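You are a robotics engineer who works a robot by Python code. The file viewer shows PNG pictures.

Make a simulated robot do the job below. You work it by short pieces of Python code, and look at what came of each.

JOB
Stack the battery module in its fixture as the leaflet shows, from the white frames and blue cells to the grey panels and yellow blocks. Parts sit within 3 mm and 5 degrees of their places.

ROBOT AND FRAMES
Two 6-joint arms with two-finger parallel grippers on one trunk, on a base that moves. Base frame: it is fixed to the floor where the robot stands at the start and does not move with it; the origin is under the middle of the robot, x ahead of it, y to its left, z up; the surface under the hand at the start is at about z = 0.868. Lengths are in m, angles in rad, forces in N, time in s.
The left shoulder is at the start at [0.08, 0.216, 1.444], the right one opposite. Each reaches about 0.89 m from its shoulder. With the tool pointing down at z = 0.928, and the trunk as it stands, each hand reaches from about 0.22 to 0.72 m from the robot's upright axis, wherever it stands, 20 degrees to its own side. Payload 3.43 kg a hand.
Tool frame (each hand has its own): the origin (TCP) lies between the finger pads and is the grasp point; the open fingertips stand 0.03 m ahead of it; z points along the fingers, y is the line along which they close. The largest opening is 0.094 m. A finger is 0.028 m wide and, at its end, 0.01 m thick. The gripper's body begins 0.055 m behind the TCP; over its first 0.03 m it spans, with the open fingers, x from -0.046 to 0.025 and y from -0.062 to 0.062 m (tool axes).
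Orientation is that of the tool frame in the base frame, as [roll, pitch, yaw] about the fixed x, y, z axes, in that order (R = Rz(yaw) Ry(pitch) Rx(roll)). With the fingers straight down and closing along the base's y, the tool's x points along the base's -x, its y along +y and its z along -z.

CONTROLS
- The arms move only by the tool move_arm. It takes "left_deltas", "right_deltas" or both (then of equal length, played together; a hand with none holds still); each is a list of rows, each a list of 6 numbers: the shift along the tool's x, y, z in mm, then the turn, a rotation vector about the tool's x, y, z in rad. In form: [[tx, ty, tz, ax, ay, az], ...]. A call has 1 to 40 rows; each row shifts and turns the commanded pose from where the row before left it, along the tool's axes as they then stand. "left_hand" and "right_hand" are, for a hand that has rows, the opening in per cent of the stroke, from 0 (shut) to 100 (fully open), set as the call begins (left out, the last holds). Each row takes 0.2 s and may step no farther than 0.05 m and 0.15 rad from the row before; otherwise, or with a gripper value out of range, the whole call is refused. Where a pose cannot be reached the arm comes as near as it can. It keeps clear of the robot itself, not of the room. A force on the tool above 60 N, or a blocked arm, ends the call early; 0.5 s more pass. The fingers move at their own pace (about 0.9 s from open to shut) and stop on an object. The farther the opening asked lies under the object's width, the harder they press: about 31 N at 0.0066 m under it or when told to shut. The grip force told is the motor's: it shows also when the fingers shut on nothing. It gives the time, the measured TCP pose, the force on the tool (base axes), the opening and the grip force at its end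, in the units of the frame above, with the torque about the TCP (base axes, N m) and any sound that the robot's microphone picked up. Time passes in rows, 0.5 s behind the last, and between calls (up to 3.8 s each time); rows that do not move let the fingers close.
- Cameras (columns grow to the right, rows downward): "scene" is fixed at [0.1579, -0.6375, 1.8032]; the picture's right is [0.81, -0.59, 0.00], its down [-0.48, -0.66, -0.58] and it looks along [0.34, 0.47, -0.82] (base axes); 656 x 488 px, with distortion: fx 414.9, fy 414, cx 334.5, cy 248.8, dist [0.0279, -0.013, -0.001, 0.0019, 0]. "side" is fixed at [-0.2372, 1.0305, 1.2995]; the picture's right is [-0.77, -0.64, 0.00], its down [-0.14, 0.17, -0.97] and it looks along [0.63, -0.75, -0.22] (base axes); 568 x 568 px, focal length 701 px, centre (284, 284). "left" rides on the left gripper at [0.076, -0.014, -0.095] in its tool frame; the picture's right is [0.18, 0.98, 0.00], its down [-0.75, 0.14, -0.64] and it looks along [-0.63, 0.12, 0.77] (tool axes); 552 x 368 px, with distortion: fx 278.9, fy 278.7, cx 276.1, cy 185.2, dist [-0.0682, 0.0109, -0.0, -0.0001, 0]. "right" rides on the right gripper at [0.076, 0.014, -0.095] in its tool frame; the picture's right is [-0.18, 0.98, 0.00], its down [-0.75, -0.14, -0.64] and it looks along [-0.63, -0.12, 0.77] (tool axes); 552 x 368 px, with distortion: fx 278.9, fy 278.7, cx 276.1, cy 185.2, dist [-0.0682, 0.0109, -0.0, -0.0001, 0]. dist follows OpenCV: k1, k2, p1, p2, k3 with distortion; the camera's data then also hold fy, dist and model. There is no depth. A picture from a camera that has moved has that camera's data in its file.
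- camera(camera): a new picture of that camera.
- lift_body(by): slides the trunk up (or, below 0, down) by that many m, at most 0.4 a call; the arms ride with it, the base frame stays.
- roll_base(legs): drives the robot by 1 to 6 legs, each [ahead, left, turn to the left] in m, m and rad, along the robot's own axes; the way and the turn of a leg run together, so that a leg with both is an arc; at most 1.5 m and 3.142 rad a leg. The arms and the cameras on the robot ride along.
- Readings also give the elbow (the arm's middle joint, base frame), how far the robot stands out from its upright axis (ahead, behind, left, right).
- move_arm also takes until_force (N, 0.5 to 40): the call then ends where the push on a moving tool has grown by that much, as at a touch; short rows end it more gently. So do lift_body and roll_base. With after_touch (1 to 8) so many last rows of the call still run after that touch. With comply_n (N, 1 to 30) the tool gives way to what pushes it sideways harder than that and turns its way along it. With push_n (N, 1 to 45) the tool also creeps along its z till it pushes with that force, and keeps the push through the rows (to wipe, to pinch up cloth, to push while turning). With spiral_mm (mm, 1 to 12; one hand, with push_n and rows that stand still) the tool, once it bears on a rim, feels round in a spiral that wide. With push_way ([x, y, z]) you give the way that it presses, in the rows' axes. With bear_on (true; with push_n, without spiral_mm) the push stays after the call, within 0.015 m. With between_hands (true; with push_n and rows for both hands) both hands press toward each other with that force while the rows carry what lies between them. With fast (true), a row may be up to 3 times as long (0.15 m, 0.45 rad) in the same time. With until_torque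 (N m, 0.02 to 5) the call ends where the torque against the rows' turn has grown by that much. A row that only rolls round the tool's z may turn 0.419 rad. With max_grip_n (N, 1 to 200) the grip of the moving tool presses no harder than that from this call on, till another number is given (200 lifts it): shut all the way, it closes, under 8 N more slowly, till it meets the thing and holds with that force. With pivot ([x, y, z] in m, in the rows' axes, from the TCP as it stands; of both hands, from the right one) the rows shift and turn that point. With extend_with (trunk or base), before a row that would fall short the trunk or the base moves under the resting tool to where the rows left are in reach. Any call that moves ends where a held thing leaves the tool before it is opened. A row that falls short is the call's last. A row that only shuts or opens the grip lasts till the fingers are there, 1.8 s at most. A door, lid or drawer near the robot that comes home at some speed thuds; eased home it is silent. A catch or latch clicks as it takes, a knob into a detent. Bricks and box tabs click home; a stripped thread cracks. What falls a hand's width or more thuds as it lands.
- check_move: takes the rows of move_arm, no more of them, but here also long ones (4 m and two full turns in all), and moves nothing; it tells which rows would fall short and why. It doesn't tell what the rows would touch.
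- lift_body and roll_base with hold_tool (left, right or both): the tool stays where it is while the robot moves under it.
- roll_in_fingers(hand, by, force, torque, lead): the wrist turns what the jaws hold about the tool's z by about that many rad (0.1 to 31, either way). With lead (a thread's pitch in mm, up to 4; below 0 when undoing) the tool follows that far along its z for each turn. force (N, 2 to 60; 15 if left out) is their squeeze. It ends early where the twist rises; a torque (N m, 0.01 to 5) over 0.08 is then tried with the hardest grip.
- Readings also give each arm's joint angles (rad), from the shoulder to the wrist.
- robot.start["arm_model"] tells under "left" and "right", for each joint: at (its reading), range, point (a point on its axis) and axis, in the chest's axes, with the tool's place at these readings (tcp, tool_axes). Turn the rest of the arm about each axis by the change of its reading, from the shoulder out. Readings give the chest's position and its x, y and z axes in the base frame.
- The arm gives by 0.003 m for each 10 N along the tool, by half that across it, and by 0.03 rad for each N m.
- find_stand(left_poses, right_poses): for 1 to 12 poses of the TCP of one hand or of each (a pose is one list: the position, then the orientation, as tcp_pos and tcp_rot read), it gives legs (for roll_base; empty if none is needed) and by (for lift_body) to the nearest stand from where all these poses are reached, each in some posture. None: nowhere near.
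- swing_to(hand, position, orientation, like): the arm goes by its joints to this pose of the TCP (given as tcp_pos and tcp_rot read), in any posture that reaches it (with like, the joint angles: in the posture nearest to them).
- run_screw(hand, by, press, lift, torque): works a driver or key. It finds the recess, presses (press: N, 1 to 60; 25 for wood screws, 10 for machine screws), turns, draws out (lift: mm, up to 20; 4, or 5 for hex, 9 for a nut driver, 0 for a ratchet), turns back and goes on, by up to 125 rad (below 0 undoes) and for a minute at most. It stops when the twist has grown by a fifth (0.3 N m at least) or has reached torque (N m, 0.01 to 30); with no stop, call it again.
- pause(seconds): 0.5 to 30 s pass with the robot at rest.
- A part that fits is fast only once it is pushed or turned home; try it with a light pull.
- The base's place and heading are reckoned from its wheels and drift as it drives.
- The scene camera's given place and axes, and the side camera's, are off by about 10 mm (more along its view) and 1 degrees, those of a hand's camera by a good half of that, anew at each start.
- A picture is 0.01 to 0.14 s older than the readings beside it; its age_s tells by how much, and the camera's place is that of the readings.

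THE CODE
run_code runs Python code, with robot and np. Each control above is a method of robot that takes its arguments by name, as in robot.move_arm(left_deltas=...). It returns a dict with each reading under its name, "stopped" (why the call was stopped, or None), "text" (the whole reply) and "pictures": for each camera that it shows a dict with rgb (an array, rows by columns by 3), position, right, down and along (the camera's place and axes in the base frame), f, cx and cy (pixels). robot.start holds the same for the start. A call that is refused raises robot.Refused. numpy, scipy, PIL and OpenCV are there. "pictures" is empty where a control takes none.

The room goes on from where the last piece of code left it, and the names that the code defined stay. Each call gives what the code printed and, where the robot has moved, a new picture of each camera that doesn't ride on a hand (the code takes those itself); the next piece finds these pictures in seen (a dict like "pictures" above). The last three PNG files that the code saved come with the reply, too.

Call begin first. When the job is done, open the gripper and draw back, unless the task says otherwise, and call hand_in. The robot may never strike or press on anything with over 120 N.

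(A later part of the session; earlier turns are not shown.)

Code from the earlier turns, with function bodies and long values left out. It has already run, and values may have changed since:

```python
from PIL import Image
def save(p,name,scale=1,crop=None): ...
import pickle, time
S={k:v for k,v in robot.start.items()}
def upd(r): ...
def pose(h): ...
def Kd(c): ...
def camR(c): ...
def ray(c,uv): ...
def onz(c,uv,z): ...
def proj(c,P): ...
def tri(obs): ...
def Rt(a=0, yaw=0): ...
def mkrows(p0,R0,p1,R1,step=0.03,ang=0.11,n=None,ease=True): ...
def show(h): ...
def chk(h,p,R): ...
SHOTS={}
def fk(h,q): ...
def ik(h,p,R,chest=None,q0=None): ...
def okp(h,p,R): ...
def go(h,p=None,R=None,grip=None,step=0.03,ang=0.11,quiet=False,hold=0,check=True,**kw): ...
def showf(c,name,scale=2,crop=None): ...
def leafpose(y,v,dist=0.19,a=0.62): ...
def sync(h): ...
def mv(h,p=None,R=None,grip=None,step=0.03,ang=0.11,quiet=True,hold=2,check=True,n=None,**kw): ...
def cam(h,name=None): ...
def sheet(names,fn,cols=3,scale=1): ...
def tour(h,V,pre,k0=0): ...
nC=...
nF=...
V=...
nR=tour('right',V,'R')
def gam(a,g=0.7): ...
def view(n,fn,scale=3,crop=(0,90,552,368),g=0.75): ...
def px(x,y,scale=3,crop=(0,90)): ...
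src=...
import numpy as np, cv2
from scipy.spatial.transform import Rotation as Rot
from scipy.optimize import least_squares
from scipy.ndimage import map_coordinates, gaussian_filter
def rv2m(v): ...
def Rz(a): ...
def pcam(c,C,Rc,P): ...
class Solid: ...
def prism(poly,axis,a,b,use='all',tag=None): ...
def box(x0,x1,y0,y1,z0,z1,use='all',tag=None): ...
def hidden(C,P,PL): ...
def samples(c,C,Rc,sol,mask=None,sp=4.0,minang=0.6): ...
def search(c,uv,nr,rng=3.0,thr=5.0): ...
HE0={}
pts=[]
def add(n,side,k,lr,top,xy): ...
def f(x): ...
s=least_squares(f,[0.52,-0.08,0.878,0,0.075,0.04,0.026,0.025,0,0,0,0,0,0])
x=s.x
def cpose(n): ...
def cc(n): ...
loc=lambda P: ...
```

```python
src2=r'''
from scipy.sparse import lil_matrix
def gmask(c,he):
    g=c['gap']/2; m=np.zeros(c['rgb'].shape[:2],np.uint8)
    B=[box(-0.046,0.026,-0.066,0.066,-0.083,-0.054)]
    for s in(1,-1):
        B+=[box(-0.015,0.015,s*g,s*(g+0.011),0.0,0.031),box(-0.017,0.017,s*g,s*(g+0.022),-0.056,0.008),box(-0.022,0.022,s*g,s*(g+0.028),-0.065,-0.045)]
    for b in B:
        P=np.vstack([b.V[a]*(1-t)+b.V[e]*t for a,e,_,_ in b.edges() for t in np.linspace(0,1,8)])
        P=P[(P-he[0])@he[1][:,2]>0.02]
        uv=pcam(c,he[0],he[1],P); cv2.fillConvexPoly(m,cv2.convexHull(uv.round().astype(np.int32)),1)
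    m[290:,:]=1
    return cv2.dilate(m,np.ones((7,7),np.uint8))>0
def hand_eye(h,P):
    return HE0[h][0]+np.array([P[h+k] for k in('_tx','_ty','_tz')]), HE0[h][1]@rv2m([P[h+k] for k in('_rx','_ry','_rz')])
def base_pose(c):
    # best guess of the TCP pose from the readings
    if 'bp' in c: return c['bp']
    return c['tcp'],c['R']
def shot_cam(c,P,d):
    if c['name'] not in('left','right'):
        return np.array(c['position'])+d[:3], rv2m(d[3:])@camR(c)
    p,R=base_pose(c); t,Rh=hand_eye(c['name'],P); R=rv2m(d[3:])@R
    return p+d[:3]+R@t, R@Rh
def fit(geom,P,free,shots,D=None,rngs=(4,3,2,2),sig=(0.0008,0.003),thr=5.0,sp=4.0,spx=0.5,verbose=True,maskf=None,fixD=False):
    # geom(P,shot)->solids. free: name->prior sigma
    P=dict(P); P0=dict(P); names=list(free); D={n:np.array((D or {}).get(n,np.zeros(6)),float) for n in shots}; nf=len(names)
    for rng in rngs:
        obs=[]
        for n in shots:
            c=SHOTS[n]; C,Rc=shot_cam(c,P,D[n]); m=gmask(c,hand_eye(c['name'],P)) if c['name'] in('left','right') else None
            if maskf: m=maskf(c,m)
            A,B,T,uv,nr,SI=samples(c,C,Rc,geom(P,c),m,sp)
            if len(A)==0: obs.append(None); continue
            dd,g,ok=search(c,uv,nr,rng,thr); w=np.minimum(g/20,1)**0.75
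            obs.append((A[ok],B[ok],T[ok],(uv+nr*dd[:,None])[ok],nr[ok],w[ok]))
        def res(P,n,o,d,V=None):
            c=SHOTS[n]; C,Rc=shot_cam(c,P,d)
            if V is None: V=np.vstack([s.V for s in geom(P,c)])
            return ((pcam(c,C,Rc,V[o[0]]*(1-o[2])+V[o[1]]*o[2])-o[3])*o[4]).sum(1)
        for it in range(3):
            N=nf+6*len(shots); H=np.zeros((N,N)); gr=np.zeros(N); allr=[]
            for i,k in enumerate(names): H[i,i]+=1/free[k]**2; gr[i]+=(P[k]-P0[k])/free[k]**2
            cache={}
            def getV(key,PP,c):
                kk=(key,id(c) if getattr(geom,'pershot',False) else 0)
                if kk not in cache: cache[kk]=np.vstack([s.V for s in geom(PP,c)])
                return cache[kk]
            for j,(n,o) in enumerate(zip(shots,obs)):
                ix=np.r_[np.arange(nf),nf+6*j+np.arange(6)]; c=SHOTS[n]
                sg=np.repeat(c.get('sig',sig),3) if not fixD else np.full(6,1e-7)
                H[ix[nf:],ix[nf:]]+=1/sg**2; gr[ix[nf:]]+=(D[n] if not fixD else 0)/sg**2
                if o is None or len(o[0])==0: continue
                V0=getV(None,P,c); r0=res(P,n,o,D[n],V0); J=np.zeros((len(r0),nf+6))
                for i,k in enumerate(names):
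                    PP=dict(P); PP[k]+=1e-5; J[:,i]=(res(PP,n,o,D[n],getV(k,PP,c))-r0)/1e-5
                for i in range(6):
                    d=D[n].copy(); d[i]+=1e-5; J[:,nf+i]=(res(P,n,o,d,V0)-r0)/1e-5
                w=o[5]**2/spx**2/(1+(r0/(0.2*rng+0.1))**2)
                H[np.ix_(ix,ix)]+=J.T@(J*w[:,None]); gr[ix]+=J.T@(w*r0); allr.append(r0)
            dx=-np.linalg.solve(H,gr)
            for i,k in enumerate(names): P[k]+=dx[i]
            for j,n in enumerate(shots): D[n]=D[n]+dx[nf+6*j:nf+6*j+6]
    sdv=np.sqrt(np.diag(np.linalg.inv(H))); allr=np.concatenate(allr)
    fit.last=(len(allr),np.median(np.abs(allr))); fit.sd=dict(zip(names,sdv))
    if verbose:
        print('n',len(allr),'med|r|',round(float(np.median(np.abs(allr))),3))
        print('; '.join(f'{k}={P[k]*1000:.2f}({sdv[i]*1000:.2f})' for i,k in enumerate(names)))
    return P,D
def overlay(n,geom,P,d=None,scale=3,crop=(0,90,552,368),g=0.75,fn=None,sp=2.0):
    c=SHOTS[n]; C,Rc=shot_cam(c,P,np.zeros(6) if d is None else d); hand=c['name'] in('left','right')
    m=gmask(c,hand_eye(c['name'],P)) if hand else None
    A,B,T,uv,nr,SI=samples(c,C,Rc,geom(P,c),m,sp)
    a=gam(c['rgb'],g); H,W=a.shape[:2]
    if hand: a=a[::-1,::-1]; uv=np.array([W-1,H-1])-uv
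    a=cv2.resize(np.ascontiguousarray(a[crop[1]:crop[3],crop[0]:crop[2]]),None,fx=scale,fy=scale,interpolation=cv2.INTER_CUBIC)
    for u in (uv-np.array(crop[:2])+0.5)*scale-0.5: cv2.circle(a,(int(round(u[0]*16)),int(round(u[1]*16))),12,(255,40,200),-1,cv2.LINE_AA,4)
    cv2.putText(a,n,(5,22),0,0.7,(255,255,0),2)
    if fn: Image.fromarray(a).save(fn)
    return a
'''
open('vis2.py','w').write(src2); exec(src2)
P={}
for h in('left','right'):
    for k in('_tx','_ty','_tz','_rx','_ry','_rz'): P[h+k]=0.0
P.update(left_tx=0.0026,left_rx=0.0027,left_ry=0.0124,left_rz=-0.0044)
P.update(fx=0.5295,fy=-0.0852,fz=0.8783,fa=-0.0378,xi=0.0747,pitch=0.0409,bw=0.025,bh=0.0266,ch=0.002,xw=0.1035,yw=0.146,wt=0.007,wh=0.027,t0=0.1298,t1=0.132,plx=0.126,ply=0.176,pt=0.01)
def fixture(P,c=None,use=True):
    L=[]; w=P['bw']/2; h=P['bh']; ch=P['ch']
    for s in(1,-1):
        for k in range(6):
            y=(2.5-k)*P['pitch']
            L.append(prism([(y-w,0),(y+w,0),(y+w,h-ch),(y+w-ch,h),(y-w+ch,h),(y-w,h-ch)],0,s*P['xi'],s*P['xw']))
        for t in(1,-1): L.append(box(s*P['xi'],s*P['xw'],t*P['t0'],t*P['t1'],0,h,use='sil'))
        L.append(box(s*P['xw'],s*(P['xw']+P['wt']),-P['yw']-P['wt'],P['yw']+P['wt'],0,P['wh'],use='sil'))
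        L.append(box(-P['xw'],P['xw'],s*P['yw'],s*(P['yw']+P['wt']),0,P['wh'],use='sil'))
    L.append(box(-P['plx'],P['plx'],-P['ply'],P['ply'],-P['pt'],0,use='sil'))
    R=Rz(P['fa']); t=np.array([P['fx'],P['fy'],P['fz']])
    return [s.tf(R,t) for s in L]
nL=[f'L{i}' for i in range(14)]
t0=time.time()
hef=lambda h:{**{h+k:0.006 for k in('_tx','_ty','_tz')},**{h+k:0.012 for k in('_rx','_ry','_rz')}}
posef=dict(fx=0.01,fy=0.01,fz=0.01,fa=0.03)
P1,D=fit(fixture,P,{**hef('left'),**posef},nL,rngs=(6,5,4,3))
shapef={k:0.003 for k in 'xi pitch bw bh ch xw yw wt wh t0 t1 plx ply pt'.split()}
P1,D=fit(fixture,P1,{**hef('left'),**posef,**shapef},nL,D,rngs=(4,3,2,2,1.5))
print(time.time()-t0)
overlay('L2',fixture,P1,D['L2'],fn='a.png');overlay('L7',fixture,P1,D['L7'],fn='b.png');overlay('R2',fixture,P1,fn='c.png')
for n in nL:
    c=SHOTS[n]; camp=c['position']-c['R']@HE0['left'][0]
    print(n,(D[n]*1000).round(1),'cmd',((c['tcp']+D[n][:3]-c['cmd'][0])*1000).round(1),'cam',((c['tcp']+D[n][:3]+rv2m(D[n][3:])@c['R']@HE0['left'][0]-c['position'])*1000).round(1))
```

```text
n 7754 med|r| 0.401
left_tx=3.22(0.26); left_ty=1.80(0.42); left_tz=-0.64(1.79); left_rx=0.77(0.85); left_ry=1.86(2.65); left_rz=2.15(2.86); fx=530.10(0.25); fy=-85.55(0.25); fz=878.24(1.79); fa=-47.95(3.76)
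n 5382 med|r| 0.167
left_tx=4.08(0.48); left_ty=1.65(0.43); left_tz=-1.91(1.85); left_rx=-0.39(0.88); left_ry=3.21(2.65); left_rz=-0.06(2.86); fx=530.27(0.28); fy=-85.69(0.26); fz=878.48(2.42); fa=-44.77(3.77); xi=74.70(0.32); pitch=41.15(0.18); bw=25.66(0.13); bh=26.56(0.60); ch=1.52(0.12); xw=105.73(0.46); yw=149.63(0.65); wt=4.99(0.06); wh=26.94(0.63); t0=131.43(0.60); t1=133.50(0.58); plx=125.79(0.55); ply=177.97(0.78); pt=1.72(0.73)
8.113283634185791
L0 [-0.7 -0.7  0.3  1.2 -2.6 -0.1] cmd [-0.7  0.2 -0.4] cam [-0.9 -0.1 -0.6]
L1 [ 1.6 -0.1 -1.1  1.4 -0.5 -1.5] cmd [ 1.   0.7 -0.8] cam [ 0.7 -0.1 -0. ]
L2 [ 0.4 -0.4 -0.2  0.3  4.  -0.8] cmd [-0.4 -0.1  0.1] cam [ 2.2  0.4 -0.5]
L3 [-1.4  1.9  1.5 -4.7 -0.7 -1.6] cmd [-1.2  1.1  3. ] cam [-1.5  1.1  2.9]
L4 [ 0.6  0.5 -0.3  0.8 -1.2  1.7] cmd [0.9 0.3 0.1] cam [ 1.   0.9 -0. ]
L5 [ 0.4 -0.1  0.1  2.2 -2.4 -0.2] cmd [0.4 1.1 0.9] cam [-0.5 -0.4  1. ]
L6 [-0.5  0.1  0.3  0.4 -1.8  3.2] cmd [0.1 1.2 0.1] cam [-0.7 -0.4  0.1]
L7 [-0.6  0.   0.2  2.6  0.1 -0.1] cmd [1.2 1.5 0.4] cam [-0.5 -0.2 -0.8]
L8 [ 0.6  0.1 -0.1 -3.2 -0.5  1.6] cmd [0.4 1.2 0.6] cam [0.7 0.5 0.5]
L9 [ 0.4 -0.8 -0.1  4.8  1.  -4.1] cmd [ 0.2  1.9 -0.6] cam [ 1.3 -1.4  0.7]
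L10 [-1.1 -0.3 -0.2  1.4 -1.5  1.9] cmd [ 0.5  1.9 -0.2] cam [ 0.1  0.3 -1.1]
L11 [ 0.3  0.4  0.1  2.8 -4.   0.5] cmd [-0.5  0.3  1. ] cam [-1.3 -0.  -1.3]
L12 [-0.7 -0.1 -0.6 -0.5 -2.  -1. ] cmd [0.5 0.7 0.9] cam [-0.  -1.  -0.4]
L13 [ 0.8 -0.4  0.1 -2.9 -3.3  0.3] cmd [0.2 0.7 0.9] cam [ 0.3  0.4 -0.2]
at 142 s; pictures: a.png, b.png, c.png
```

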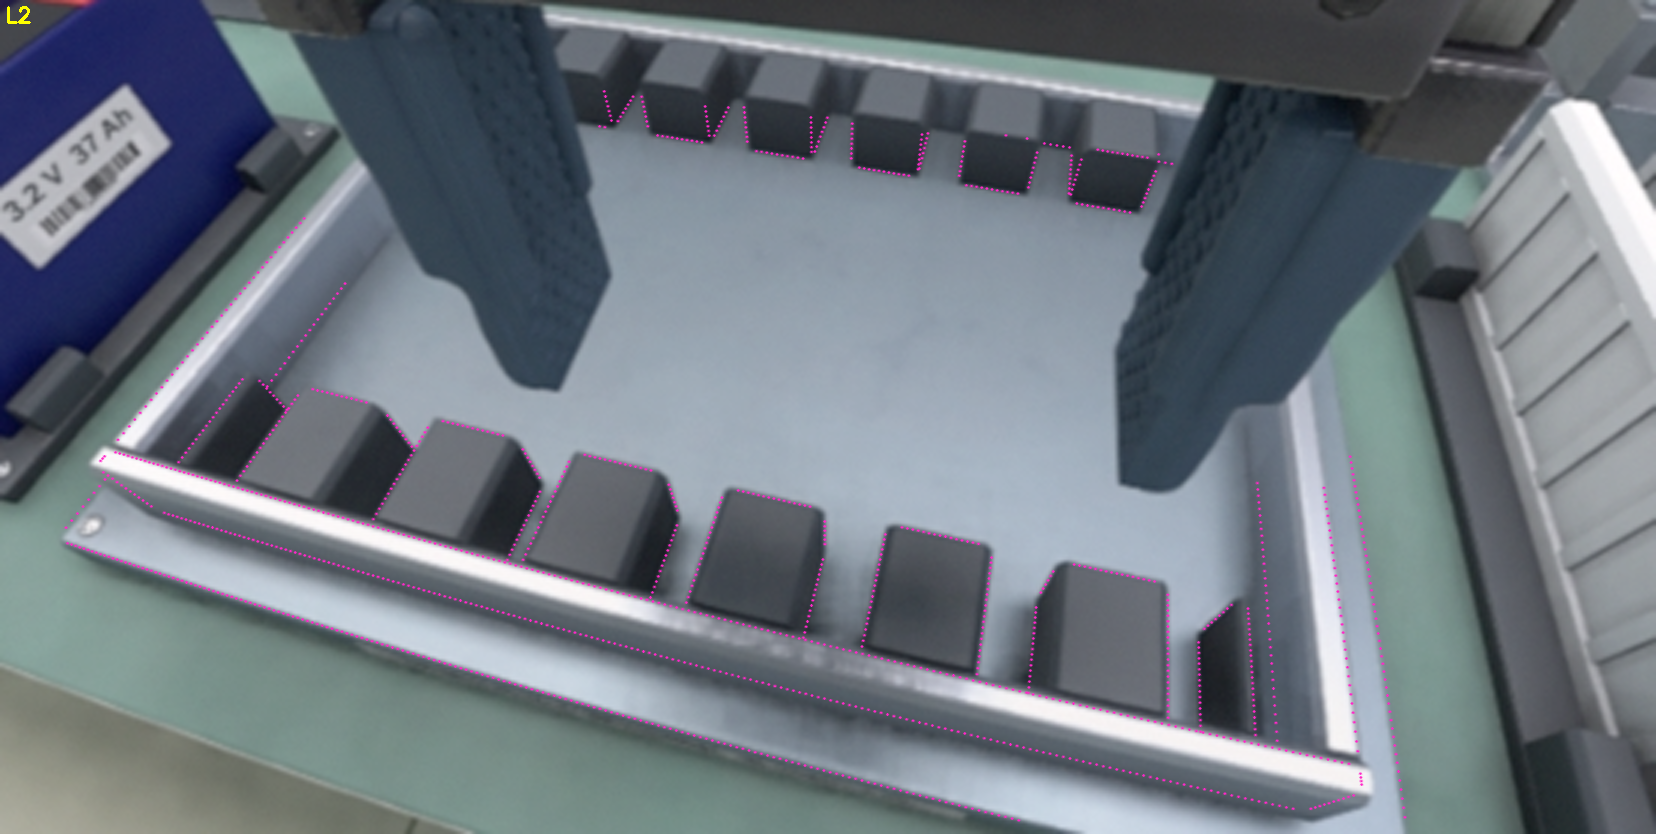

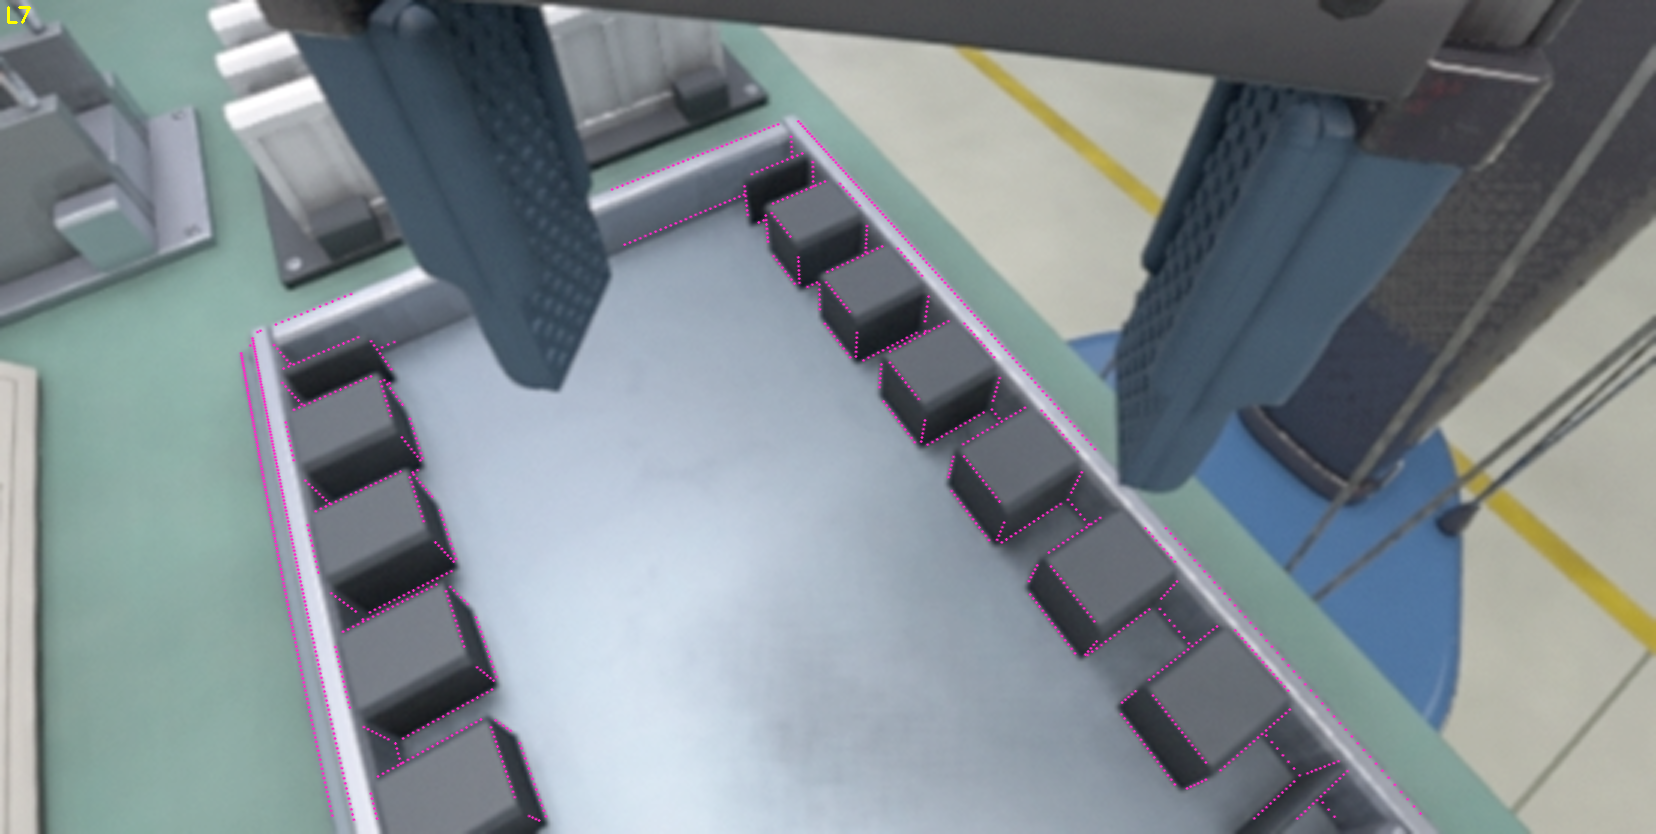

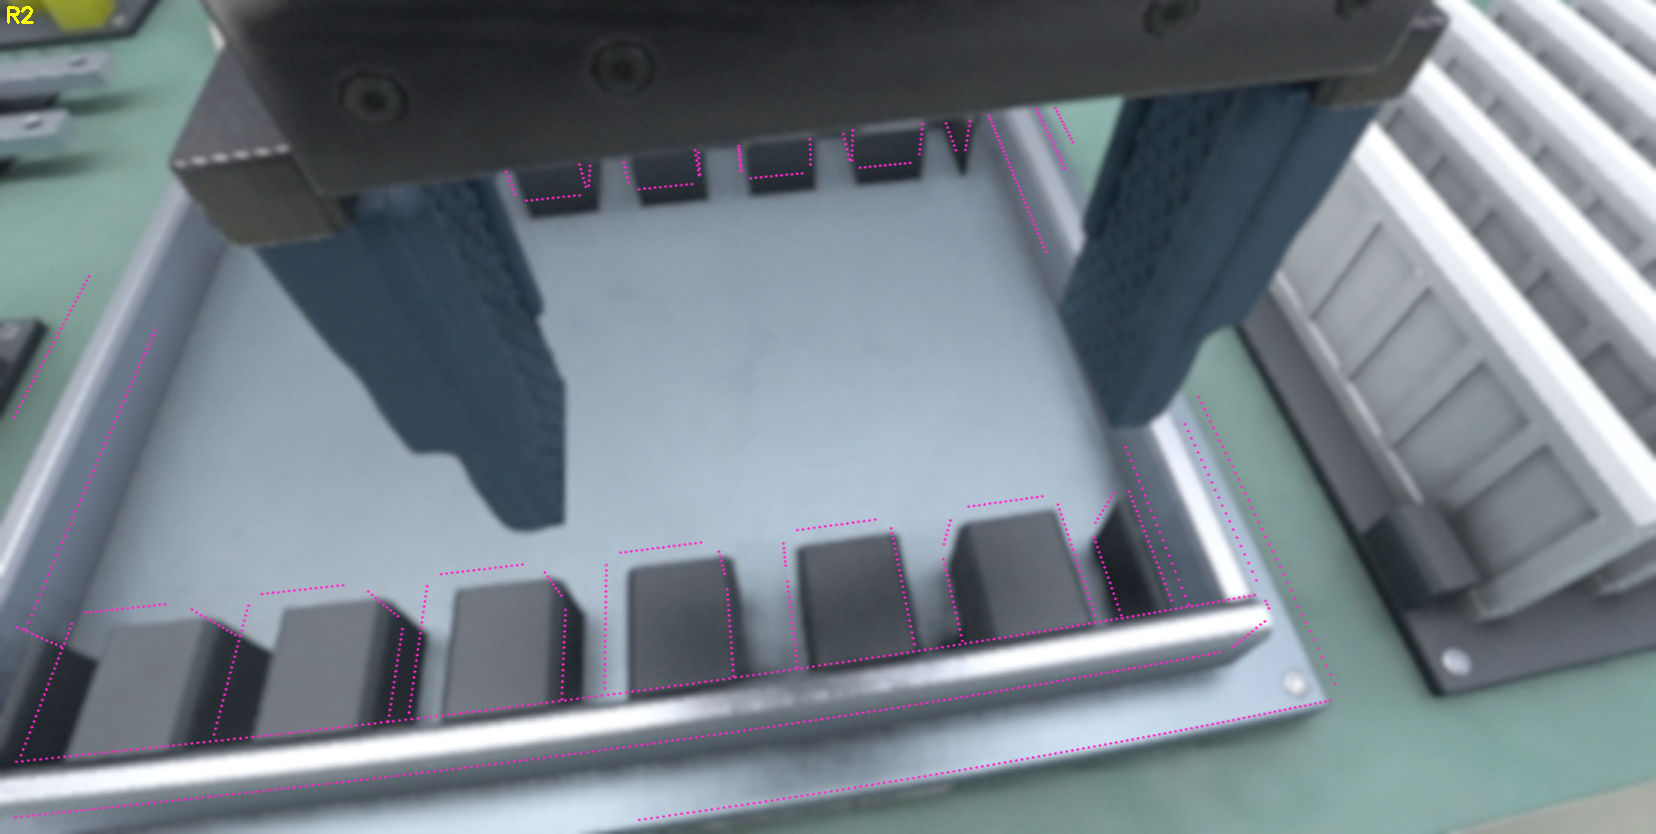

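```python
mv('right',(0.51,-0.09,1.0),Rt(0,0))
for g in(100,60,25,0):
    mv('right',grip=g,hold=6); cam('right',f'Rg{g}'); print(S['right_finger_gap'])
mv('right',grip=100,hold=6)
mv('right',(0.50,-0.42,1.08),Rt(0,0))
mv('left',(0.51,0.1,1.09),Rt(0,0)); mv('left',(0.51,-0.07,1.0),Rt(0,0))
for g in(100,60,25,0):
    mv('left',grip=g,hold=6); cam('left',f'Lg{g}'); print(S['left_finger_gap'])
mv('left',grip=100,hold=6)
def crops(names,crop,scale,fn,cols=2,g=0.6):
    ims=[cv2.resize(gam(np.ascontiguousarray(SHOTS[n]['rgb'][::-1,::-1][crop[1]:crop[3],crop[0]:crop[2]]),g),None,fx=scale,fy=scale,interpolation=cv2.INTER_CUBIC) for n in names]
    while len(ims)%cols: ims.append(ims[0]*0)
    save(np.vstack([np.hstack(ims[i:i+cols]) for i in range(0,len(ims),cols)]),fn)
crops(['Lg100','Lg60','Lg25','Lg0'],(130,80,450,280),3,'a.png'); crops(['Rg100','Rg60','Rg25','Rg0'],(110,90,430,290),3,'b.png')
```

```text
0.094
0.0564
0.0239
0.0
0.0939
0.0558
0.024
0.0003
at 173 s; pictures: scene, side, a.png, b.png
```

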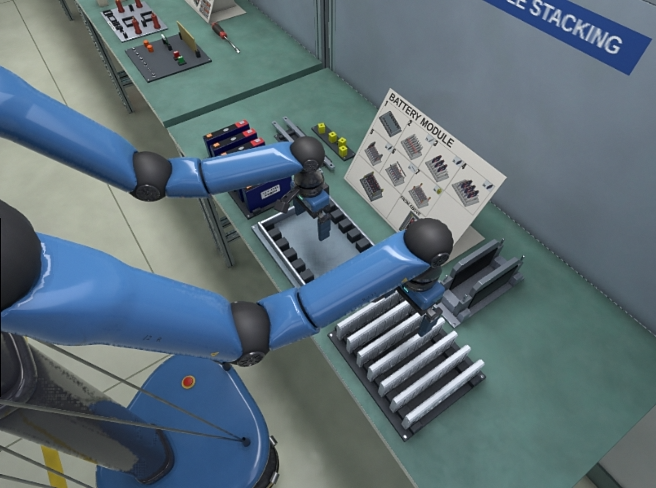

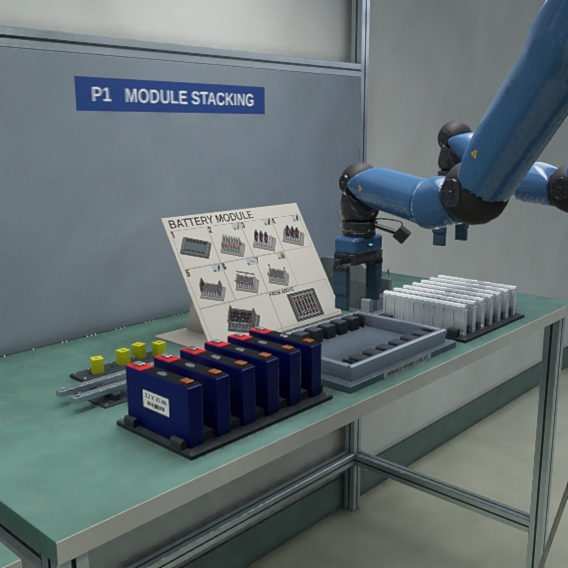

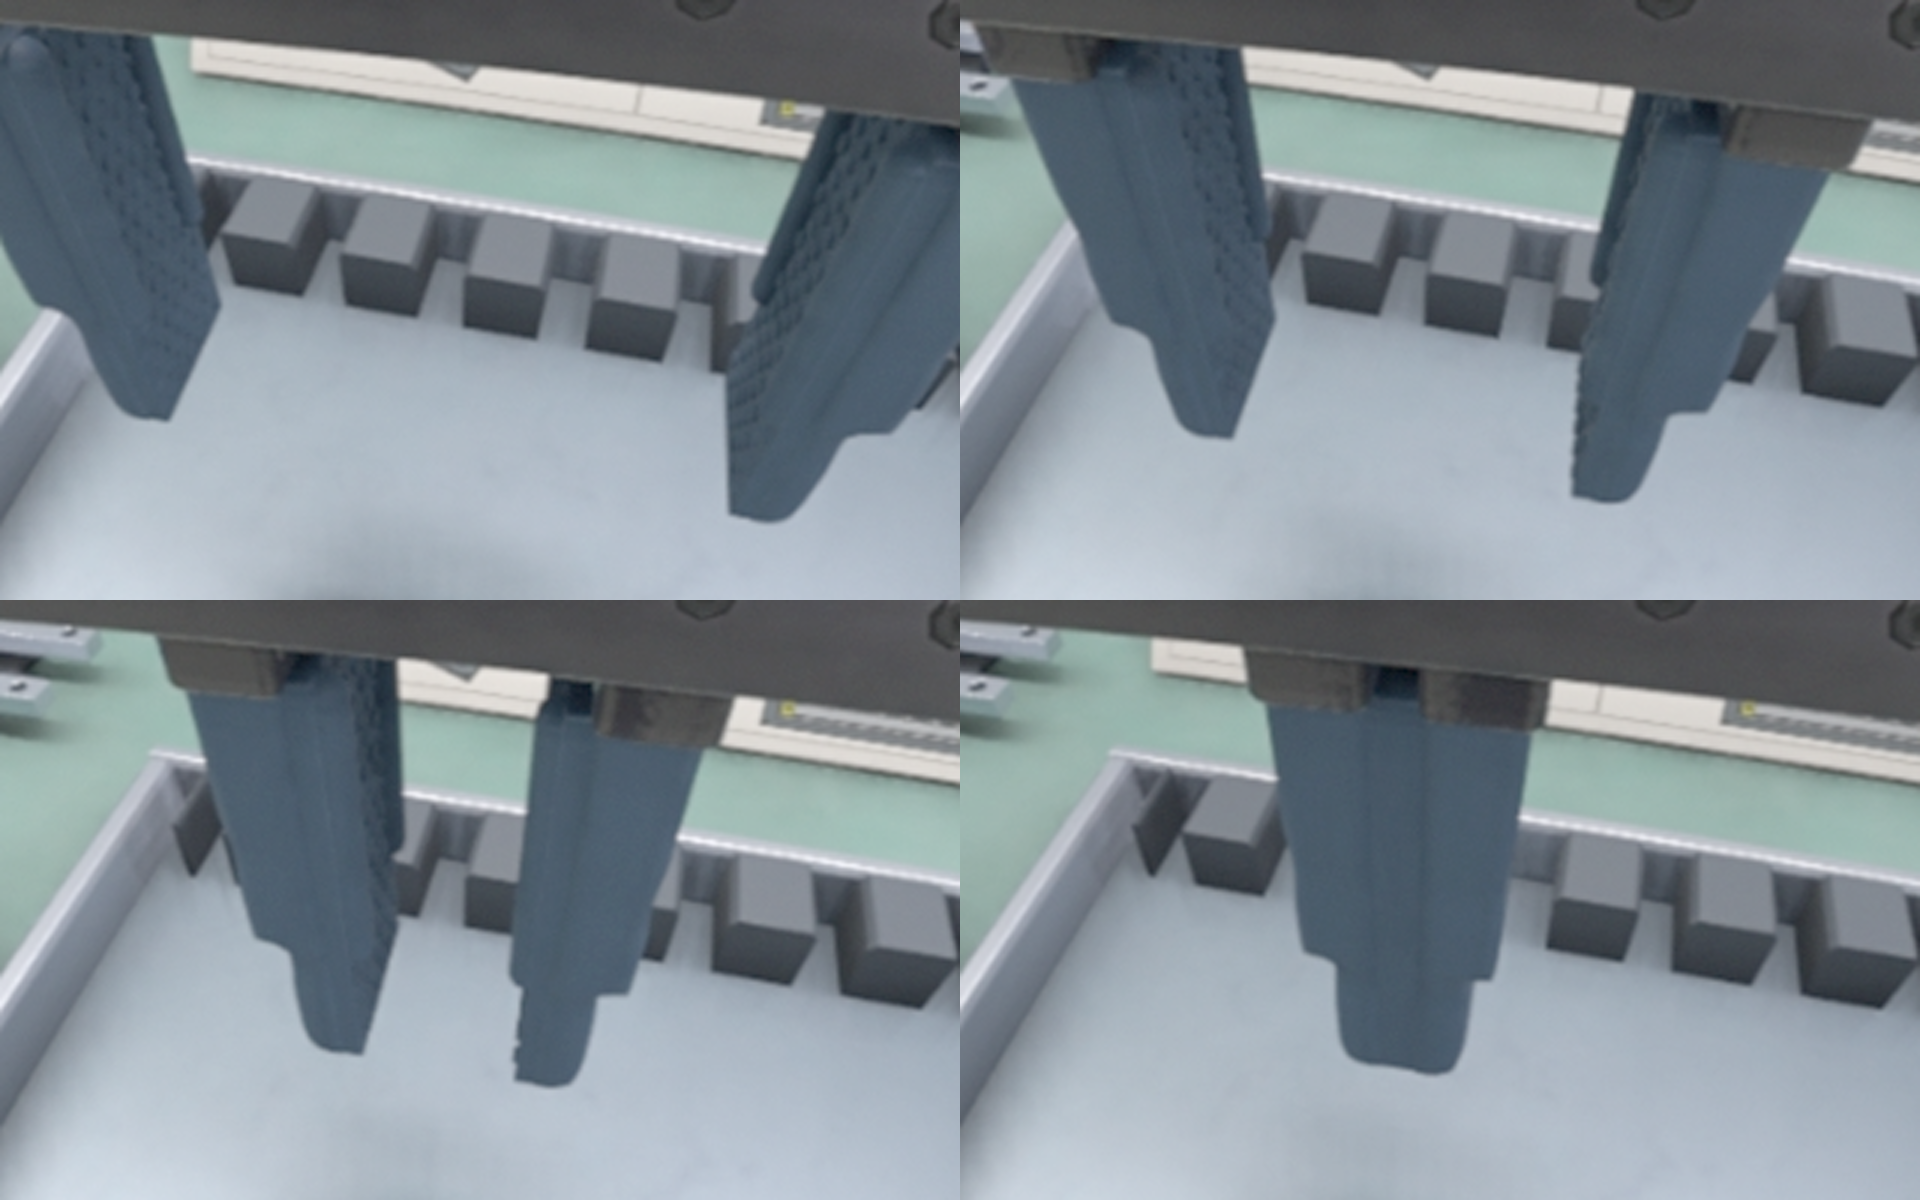

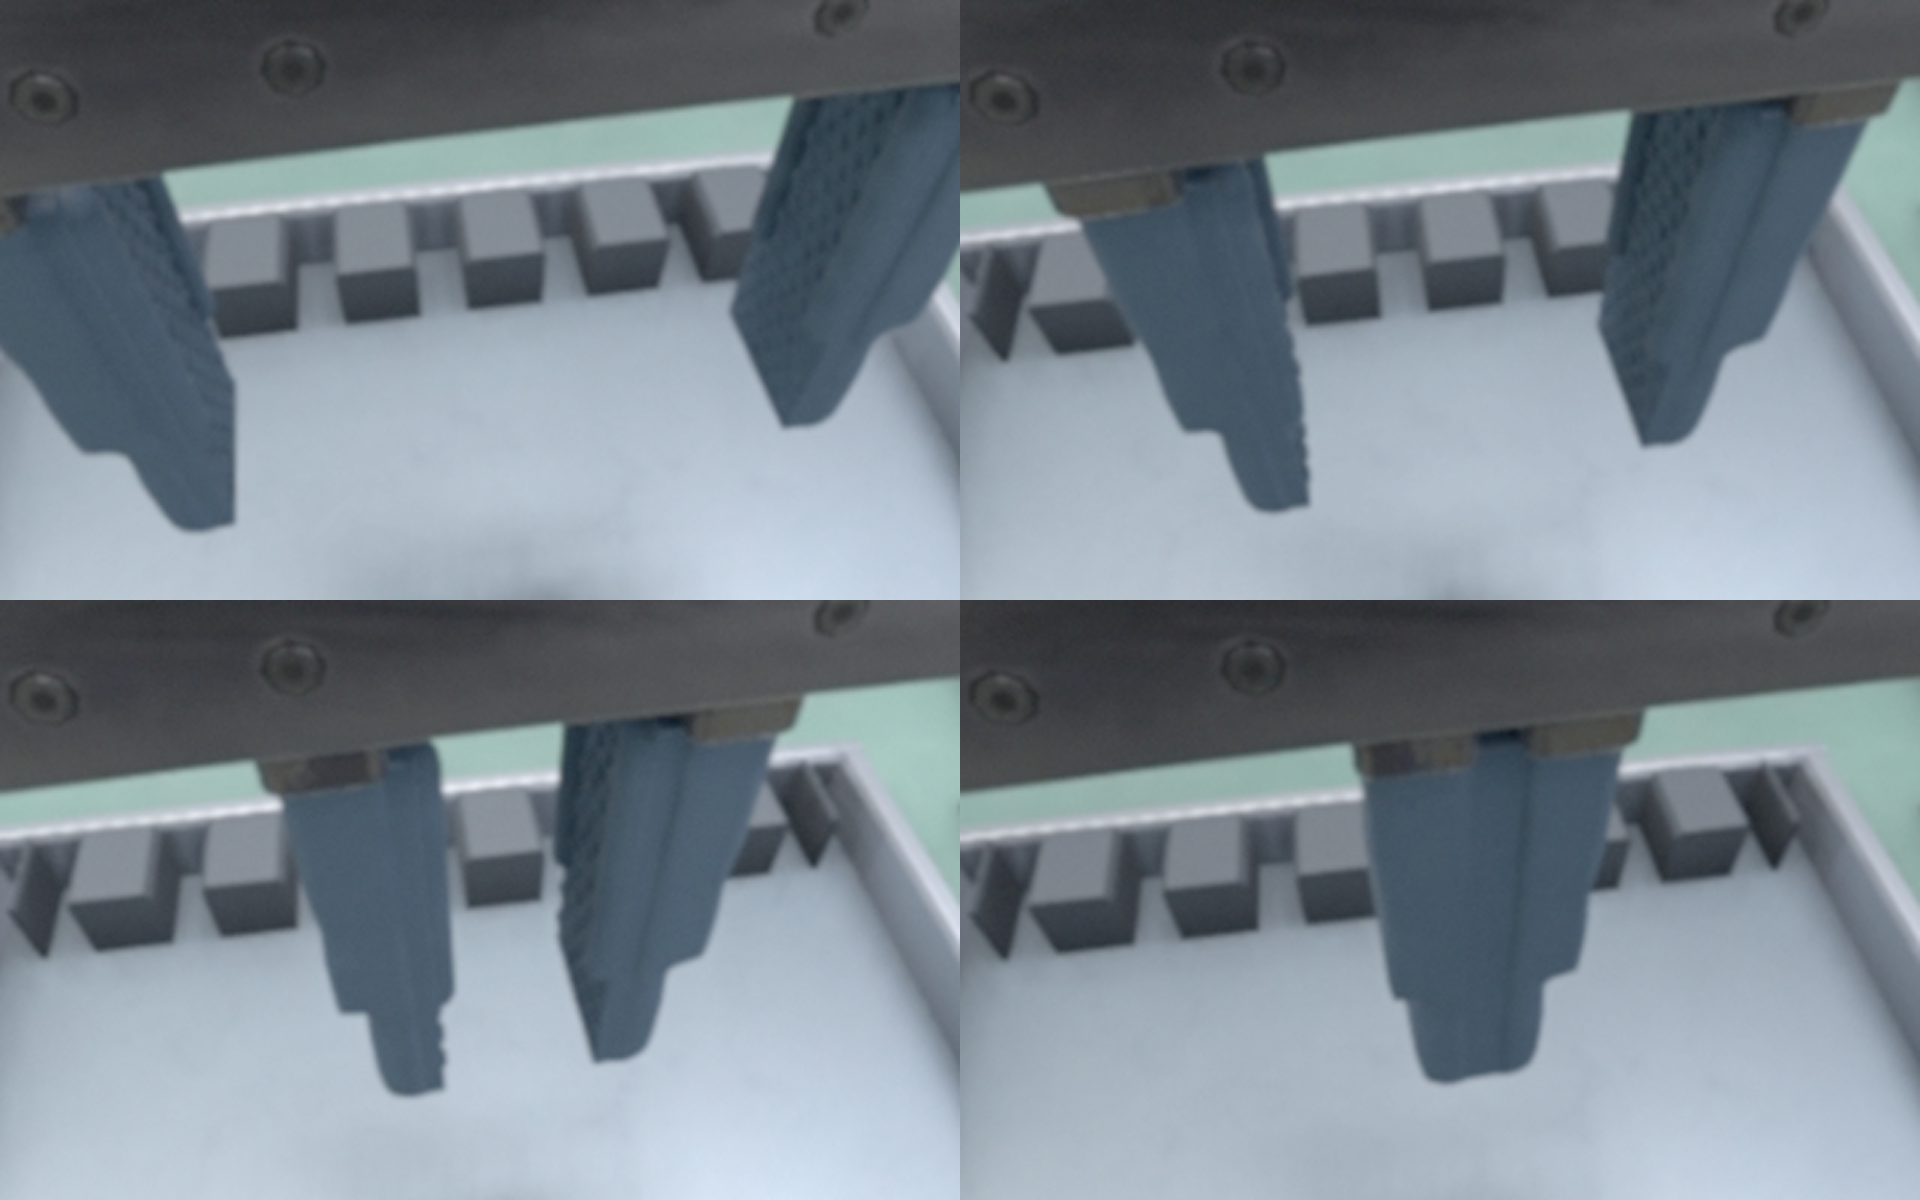

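```python
src2=src2.replace("maskf=None,fixD=False):","maskf=None,fixD=False,extra=None):").replace("            dx=-np.linalg.solve(H,gr)\n","""            if extra:
                r0=extra(P); J=np.zeros((len(r0),nf))
                for i,k in enumerate(names):
                    PP=dict(P); PP[k]+=1e-5; J[:,i]=(extra(PP)-r0)/1e-5
                H[:nf,:nf]+=J.T@J; gr[:nf]+=J.T@r0
            dx=-np.linalg.solve(H,gr)
""")
src2=src2.replace("B=[box(-0.046,0.026,-0.066,0.066,-0.083,-0.054)]","B=[box(-0.02,0.026,-0.066,0.066,-0.083,-0.056)]").replace("box(-0.015,0.015,s*g,s*(g+0.011),0.0,0.031),box(-0.017,0.017,s*g,s*(g+0.022),-0.056,0.008),box(-0.022,0.022,s*g,s*(g+0.028),-0.065,-0.045)","box(-0.014,0.014,s*g,s*(g+0.0105),0.0,0.030),box(-0.015,0.015,s*g,s*(g+0.015),-0.056,0.008),box(-0.017,0.017,s*g,s*(g+0.022),-0.065,-0.045)")
open('vis2.py','w').write(src2); exec(src2)
FP=[]
for n,L in dict(Lg100=[(1,1,169,421),(1,-1,221,305),(-1,1,729,515)],Lg60=[(1,1,275,438),(1,-1,315,318),(-1,1,612,497)],Lg25=[(1,1,363,454),(1,-1,397,327),(-1,1,515,480)]).items():
    for s,e,x_,y_ in L: FP.append((n,s,e,np.array(px(x_,y_,3,(130,80)))))
for n,L in dict(Rg100=[(1,1,235,523),(1,-1,235,380),(-1,1,783,429),(-1,-1,731,313)],Rg60=[(1,1,350,504),(-1,1,682,447),(-1,-1,638,326)],Rg25=[(1,1,445,488),(-1,1,595,463),(-1,-1,559,337)]).items():
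    for s,e,x_,y_ in L: FP.append((n,s,e,np.array(px(x_,y_,3,(110,90)))))
# bar lower edge points
BE=[]
for n,(a,b) in dict(Lg100=(px(170,35,3,(130,80)),px(820,110,3,(130,80))),Rg25=(px(10,191,3,(110,90)),px(950,79,3,(110,90)))).items():
    a=np.array(a);b=np.array(b); uv=a+(b-a)*np.linspace(0,1,30)[:,None]; t=(b-a)/np.linalg.norm(b-a); nr=np.tile([-t[1],t[0]],(30,1))
    dd,g,ok=search(SHOTS[n],uv,nr,3,30); BE.append((n,(uv+nr*dd[:,None])[ok])); print(n,ok.sum())
def camrays(c,uv):
    K,d=Kd(c); n=cv2.undistortPointsIter(np.array(uv,float).reshape(-1,1,2),K,d,None,None,(3,50,1e-9)).reshape(-1,2); v=np.c_[n,np.ones(len(n))]; return v/np.linalg.norm(v,axis=1,keepdims=True)
BEr=[(n,camrays(SHOTS[n],uv)) for n,uv in BE]
def fing(P):
    r=[]
    for n,s,e,uv in FP:
        c=SHOTS[n]; t,R=hand_eye(c['name'],P)
        X=np.array([[P['fgx']+e*P['fgw'],s*(c['gap']/2+P['fgd']),P['fgz']]])
        r+=list((pcam(c,t,R,X)[0]-uv)/0.4)
    for n,v in BEr:
        t,R=hand_eye(SHOTS[n]['name'],P); w=v@R.T; a=np.arctan2(w[:,0],w[:,2]); r+=list((a-a.mean())*279/0.3)
    return np.array(r)
P1.update(fgx=0.0,fgw=0.014,fgd=0.0,fgz=0.03,wt=0.008,wt2=0.008,wh2=0.027,xw=0.1045,yw=0.147,wh=0.029)
fgf=dict(fgx=0.002,fgw=0.002,fgd=0.001,fgz=0.0007)
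ks=list(hef('right'))
def ff(x):
    PP=dict(P1); PP.update(zip(ks,x)); return np.r_[fing(PP),x/np.array([0.006]*3+[0.012]*3)]
s=least_squares(ff,np.zeros(6)); print(s.x*1000); P1.update(zip(ks,s.x))
def blocks(P,c=None):
    L=fixture(P)
    for s in L:
        if s.n==4: s.use=None
    return L
nR=[f'R{i}' for i in range(15)]+['Rg0']; nL=[f'L{i}' for i in range(14)]+['Lg0']
P2,DR=fit(blocks,P1,hef('right'),nR,rngs=(8,6,4,3,2),extra=fing)
D.update(DR)
P2,D=fit(blocks,P2,{**hef('left'),**hef('right'),**posef,**fgf,**{k:0.003 for k in 'xi pitch bw bh ch xw'.split()}},nL+nR,D,rngs=(3,2,1.5,1.5),extra=fing)
print(fing(P2).round(1))
for n in nL+nR:
    c=SHOTS[n]
    print(n,(D[n]*1000).round(1),'cmd',((c['tcp']+D[n][:3]-c['cmd'][0])*1000).round(1),(Rot.from_matrix(rv2m(D[n][3:])@c['R']@c['cmd'][1].T).as_rotvec()*1000).round(1))
overlay('R2',fixture,P2,D['R2'],fn='c.png');overlay('L1',fixture,P2,D['L1'],fn='b.png')
```

```text
Lg100 28
Rg25 15
[  4.3931   0.4424  -0.1312 -36.3609  17.2493   0.6964]
n 3471 med|r| 0.212
right_tx=0.83(0.16); right_ty=3.08(0.16); right_tz=-5.47(0.17); right_rx=-2.21(0.95); right_ry=-3.47(0.89); right_rz=-0.55(0.52)
n 7096 med|r| 0.134
left_tx=5.45(0.36); left_ty=0.89(0.19); left_tz=0.39(0.70); left_rx=-2.57(0.94); left_ry=5.66(1.18); left_rz=-0.62(0.77); right_tx=0.89(0.37); right_ty=3.14(0.20); right_tz=-6.23(0.71); right_rx=-1.19(0.97); right_ry=-4.14(1.20); right_rz=-1.07(0.64); fx=530.32(0.19); fy=-86.02(0.16); fz=873.95(1.14); fa=-43.20(1.08); fgx=-0.10(0.42); fgw=13.66(0.08); fgd=1.03(0.11); fgz=29.68(0.62); xi=75.50(0.24); pitch=41.52(0.13); bw=26.03(0.09); bh=26.61(0.10); ch=1.23(0.08); xw=106.58(0.35)
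[ 0.2  0.3 -1.3  1.1 -0.6  0.4  2.2 -0.6 -1.1  0.2  0.1  1.2  0.7 -0.1 -0.2 -2.3 -0.3  0.2 -0.7 -0.  -1.1 -4.4 -0.2  0.2  1.7  2.4  0.6 -0.4 -1.4  0.2 -0.4
  1.5 -0.4 -0.3  0.6  0.3  1.1  0.3 -0.1  0.1 -0.5 -0.6 -0.1  0.2 -0.4 -0.5 -0.3  0.1  0.1 -0.3  6.1 -0.  -0.7 -0.8 -0.6 -0.4 -0.1  0.  -0.1 -0.3 -0.4 -0.3
 -0.4 -0.3  0.4  0.2  0.   0.6  0.3  0.4  0.1  0.1  0.2 -0.2  0.1  0.4 -0.1 -0.7 -0.1 -0.4 -0.8]
L0 [-0.7 -0.7  0.4 -0.3 -0.7 -0.6] cmd [-0.7  0.2 -0.3] [-1.9 -3.7  3. ]
L1 [ 0.6  0.3 -0.9  1.4  1.4  0.3] cmd [ 0.   1.1 -0.6] [-1.1 -1.6  3.9]
L2 [-0.8 -0.9 -0.5 -0.9  2.2 -0.5] cmd [-1.6 -0.6 -0.2] [-2.5 -0.8  3.1]
L3 [-0.5  1.3 -0.4  1.4 -3.   0. ] cmd [-0.3  0.5  1.1] [-0.1 -0.   2.3]
L4 [-0.6  0.7 -0.5  2.4 -4.   2. ] cmd [-0.3  0.5 -0.1] [-0.9 -5.  -0.1]
L5 [ 0.3 -0.6 -0.1  3.7 -2.1  1.1] cmd [0.3 0.6 0.7] [-2.4 -5.8  2.5]
L6 [-0.2 -0.3  0.2  0.2  0.5  1.9] cmd [0.4 0.8 0. ] [-2.8  1.1 -1.7]
L7 [-0.8 -0.6  0.1  4.1  1.4 -1.2] cmd [1.  0.9 0.3] [ 3.  -1.1 -0.8]
L8 [ 0.7 -0.4  0.3 -1.   0.3  0.2] cmd [0.5 0.7 1. ] [ 0.7 -1.7  0.6]
L9 [ 0.2 -0.3 -0.2 -0.9  2.7 -0. ] cmd [ 0.   2.4 -0.7] [0.7 0.7 1.4]
L10 [-0.6 -0.8 -0.3  0.8  1.8  0.9] cmd [ 1.   1.4 -0.3] [-0.2  3.3  4.3]
L11 [ 0.3  0.5  0.2  1.3 -1.5 -0.2] cmd [-0.5  0.4  1.1] [ 2.9 -1.5  3.4]
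L12 [-0.7  0.2 -0.5 -3.1 -0.7 -1.5] cmd [0.5 1.  1. ] [ 0.2 -1.6  4.1]
L13 [ 1.  -0.7  0.2 -2.6 -1.7  0.4] cmd [0.4 0.4 1. ] [ 0.4 -1.2 -1. ]
Lg0 [-0.2 -0.1  0.3 -1.1 -0.8  0.7] cmd [1.8 2.2 1.4] [-0.5 -4.8  0.1]
R0 [-0.3  0.   0.   0.3  1.8 -1.1] cmd [ 1.2 -0.9 -1.3] [-2.3 -0.2 -0.7]
R1 [ 0.1  0.1 -0.3  3.  -0.1 -0.3] cmd [-1.8 -0.6 -2.6] [ 0.4 -2.1  0.1]
R2 [-0.8  0.   1.1 -0.9  0.  -1. ] cmd [-1.1 -0.4 -1.2] [-1.5 -2.  -0.6]
R3 [ 0.7  1.2  0.3 -1.1 -2.   1.4] cmd [ 0.   0.8 -1.6] [-2.7 -6.  -1.5]
R4 [-0.3  0.2  0.5 -2.5 -3.6 -3. ] cmd [-0.8  0.  -1.4] [-3.9 -5.6 -2.1]
R5 [-0.1 -0.4 -0.1 -3.  -2.2  0.3] cmd [-1.8 -0.2 -0.9] [-1.9 -6.9 -4.1]
R6 [ 0.8  0.4 -0.8 -1.2  0.1 -0.2] cmd [ 0.3  0.3 -0. ] [-0.2 -1.5  0.4]
R7 [ 0.4  0.4  0.1 -1.6  2.   0.3] cmd [ 0.6  0.5 -0.7] [0.3 2.9 0.9]
R8 [ 0.1 -0.2  1.1 -1.2 -0.9  0.2] cmd [ 0.1 -0.   0.1] [-5.9 -2.7 -0.3]
R9 [-0.3 -0.4  0.   0.3 -0.3 -1.5] cmd [-0.6 -1.4 -1.3] [-4.3 -2.1 -2. ]
R10 [ 0.3  0.5 -0.1 -1.7 -0.3 -1. ] cmd [ 0.   0.6 -0.5] [-2.6  2.3 -2.5]
R11 [ 0.5 -0.6  0.9 -0.1  0.7 -1. ] cmd [-0.7 -2.1  0.6] [-1.7  0.7 -1.6]
R12 [-0.6  0.2 -0.3  0.1 -1.4 -0.1] cmd [-1.  -0.9 -1.4] [-2.5 -3.1 -2.7]
R13 [ 0.7 -0.1 -1.6  0.9 -0.7  0.3] cmd [ 0.4  0.  -0.9] [-3.1  0.9  1.7]
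R14 [ 0.6  0.9  0.1 -0.9 -0.4 -0. ] cmd [-0.5 -0.1 -0.4] [-0.3 -0.4 -4.6]
Rg0 [ 0.3  0.1  0.8  0.3 -1.8 -0.1] cmd [-1.   0.3 -0.1] [ 0.9  0.2 -4.7]
at 173 s; pictures: c.png, b.png
```

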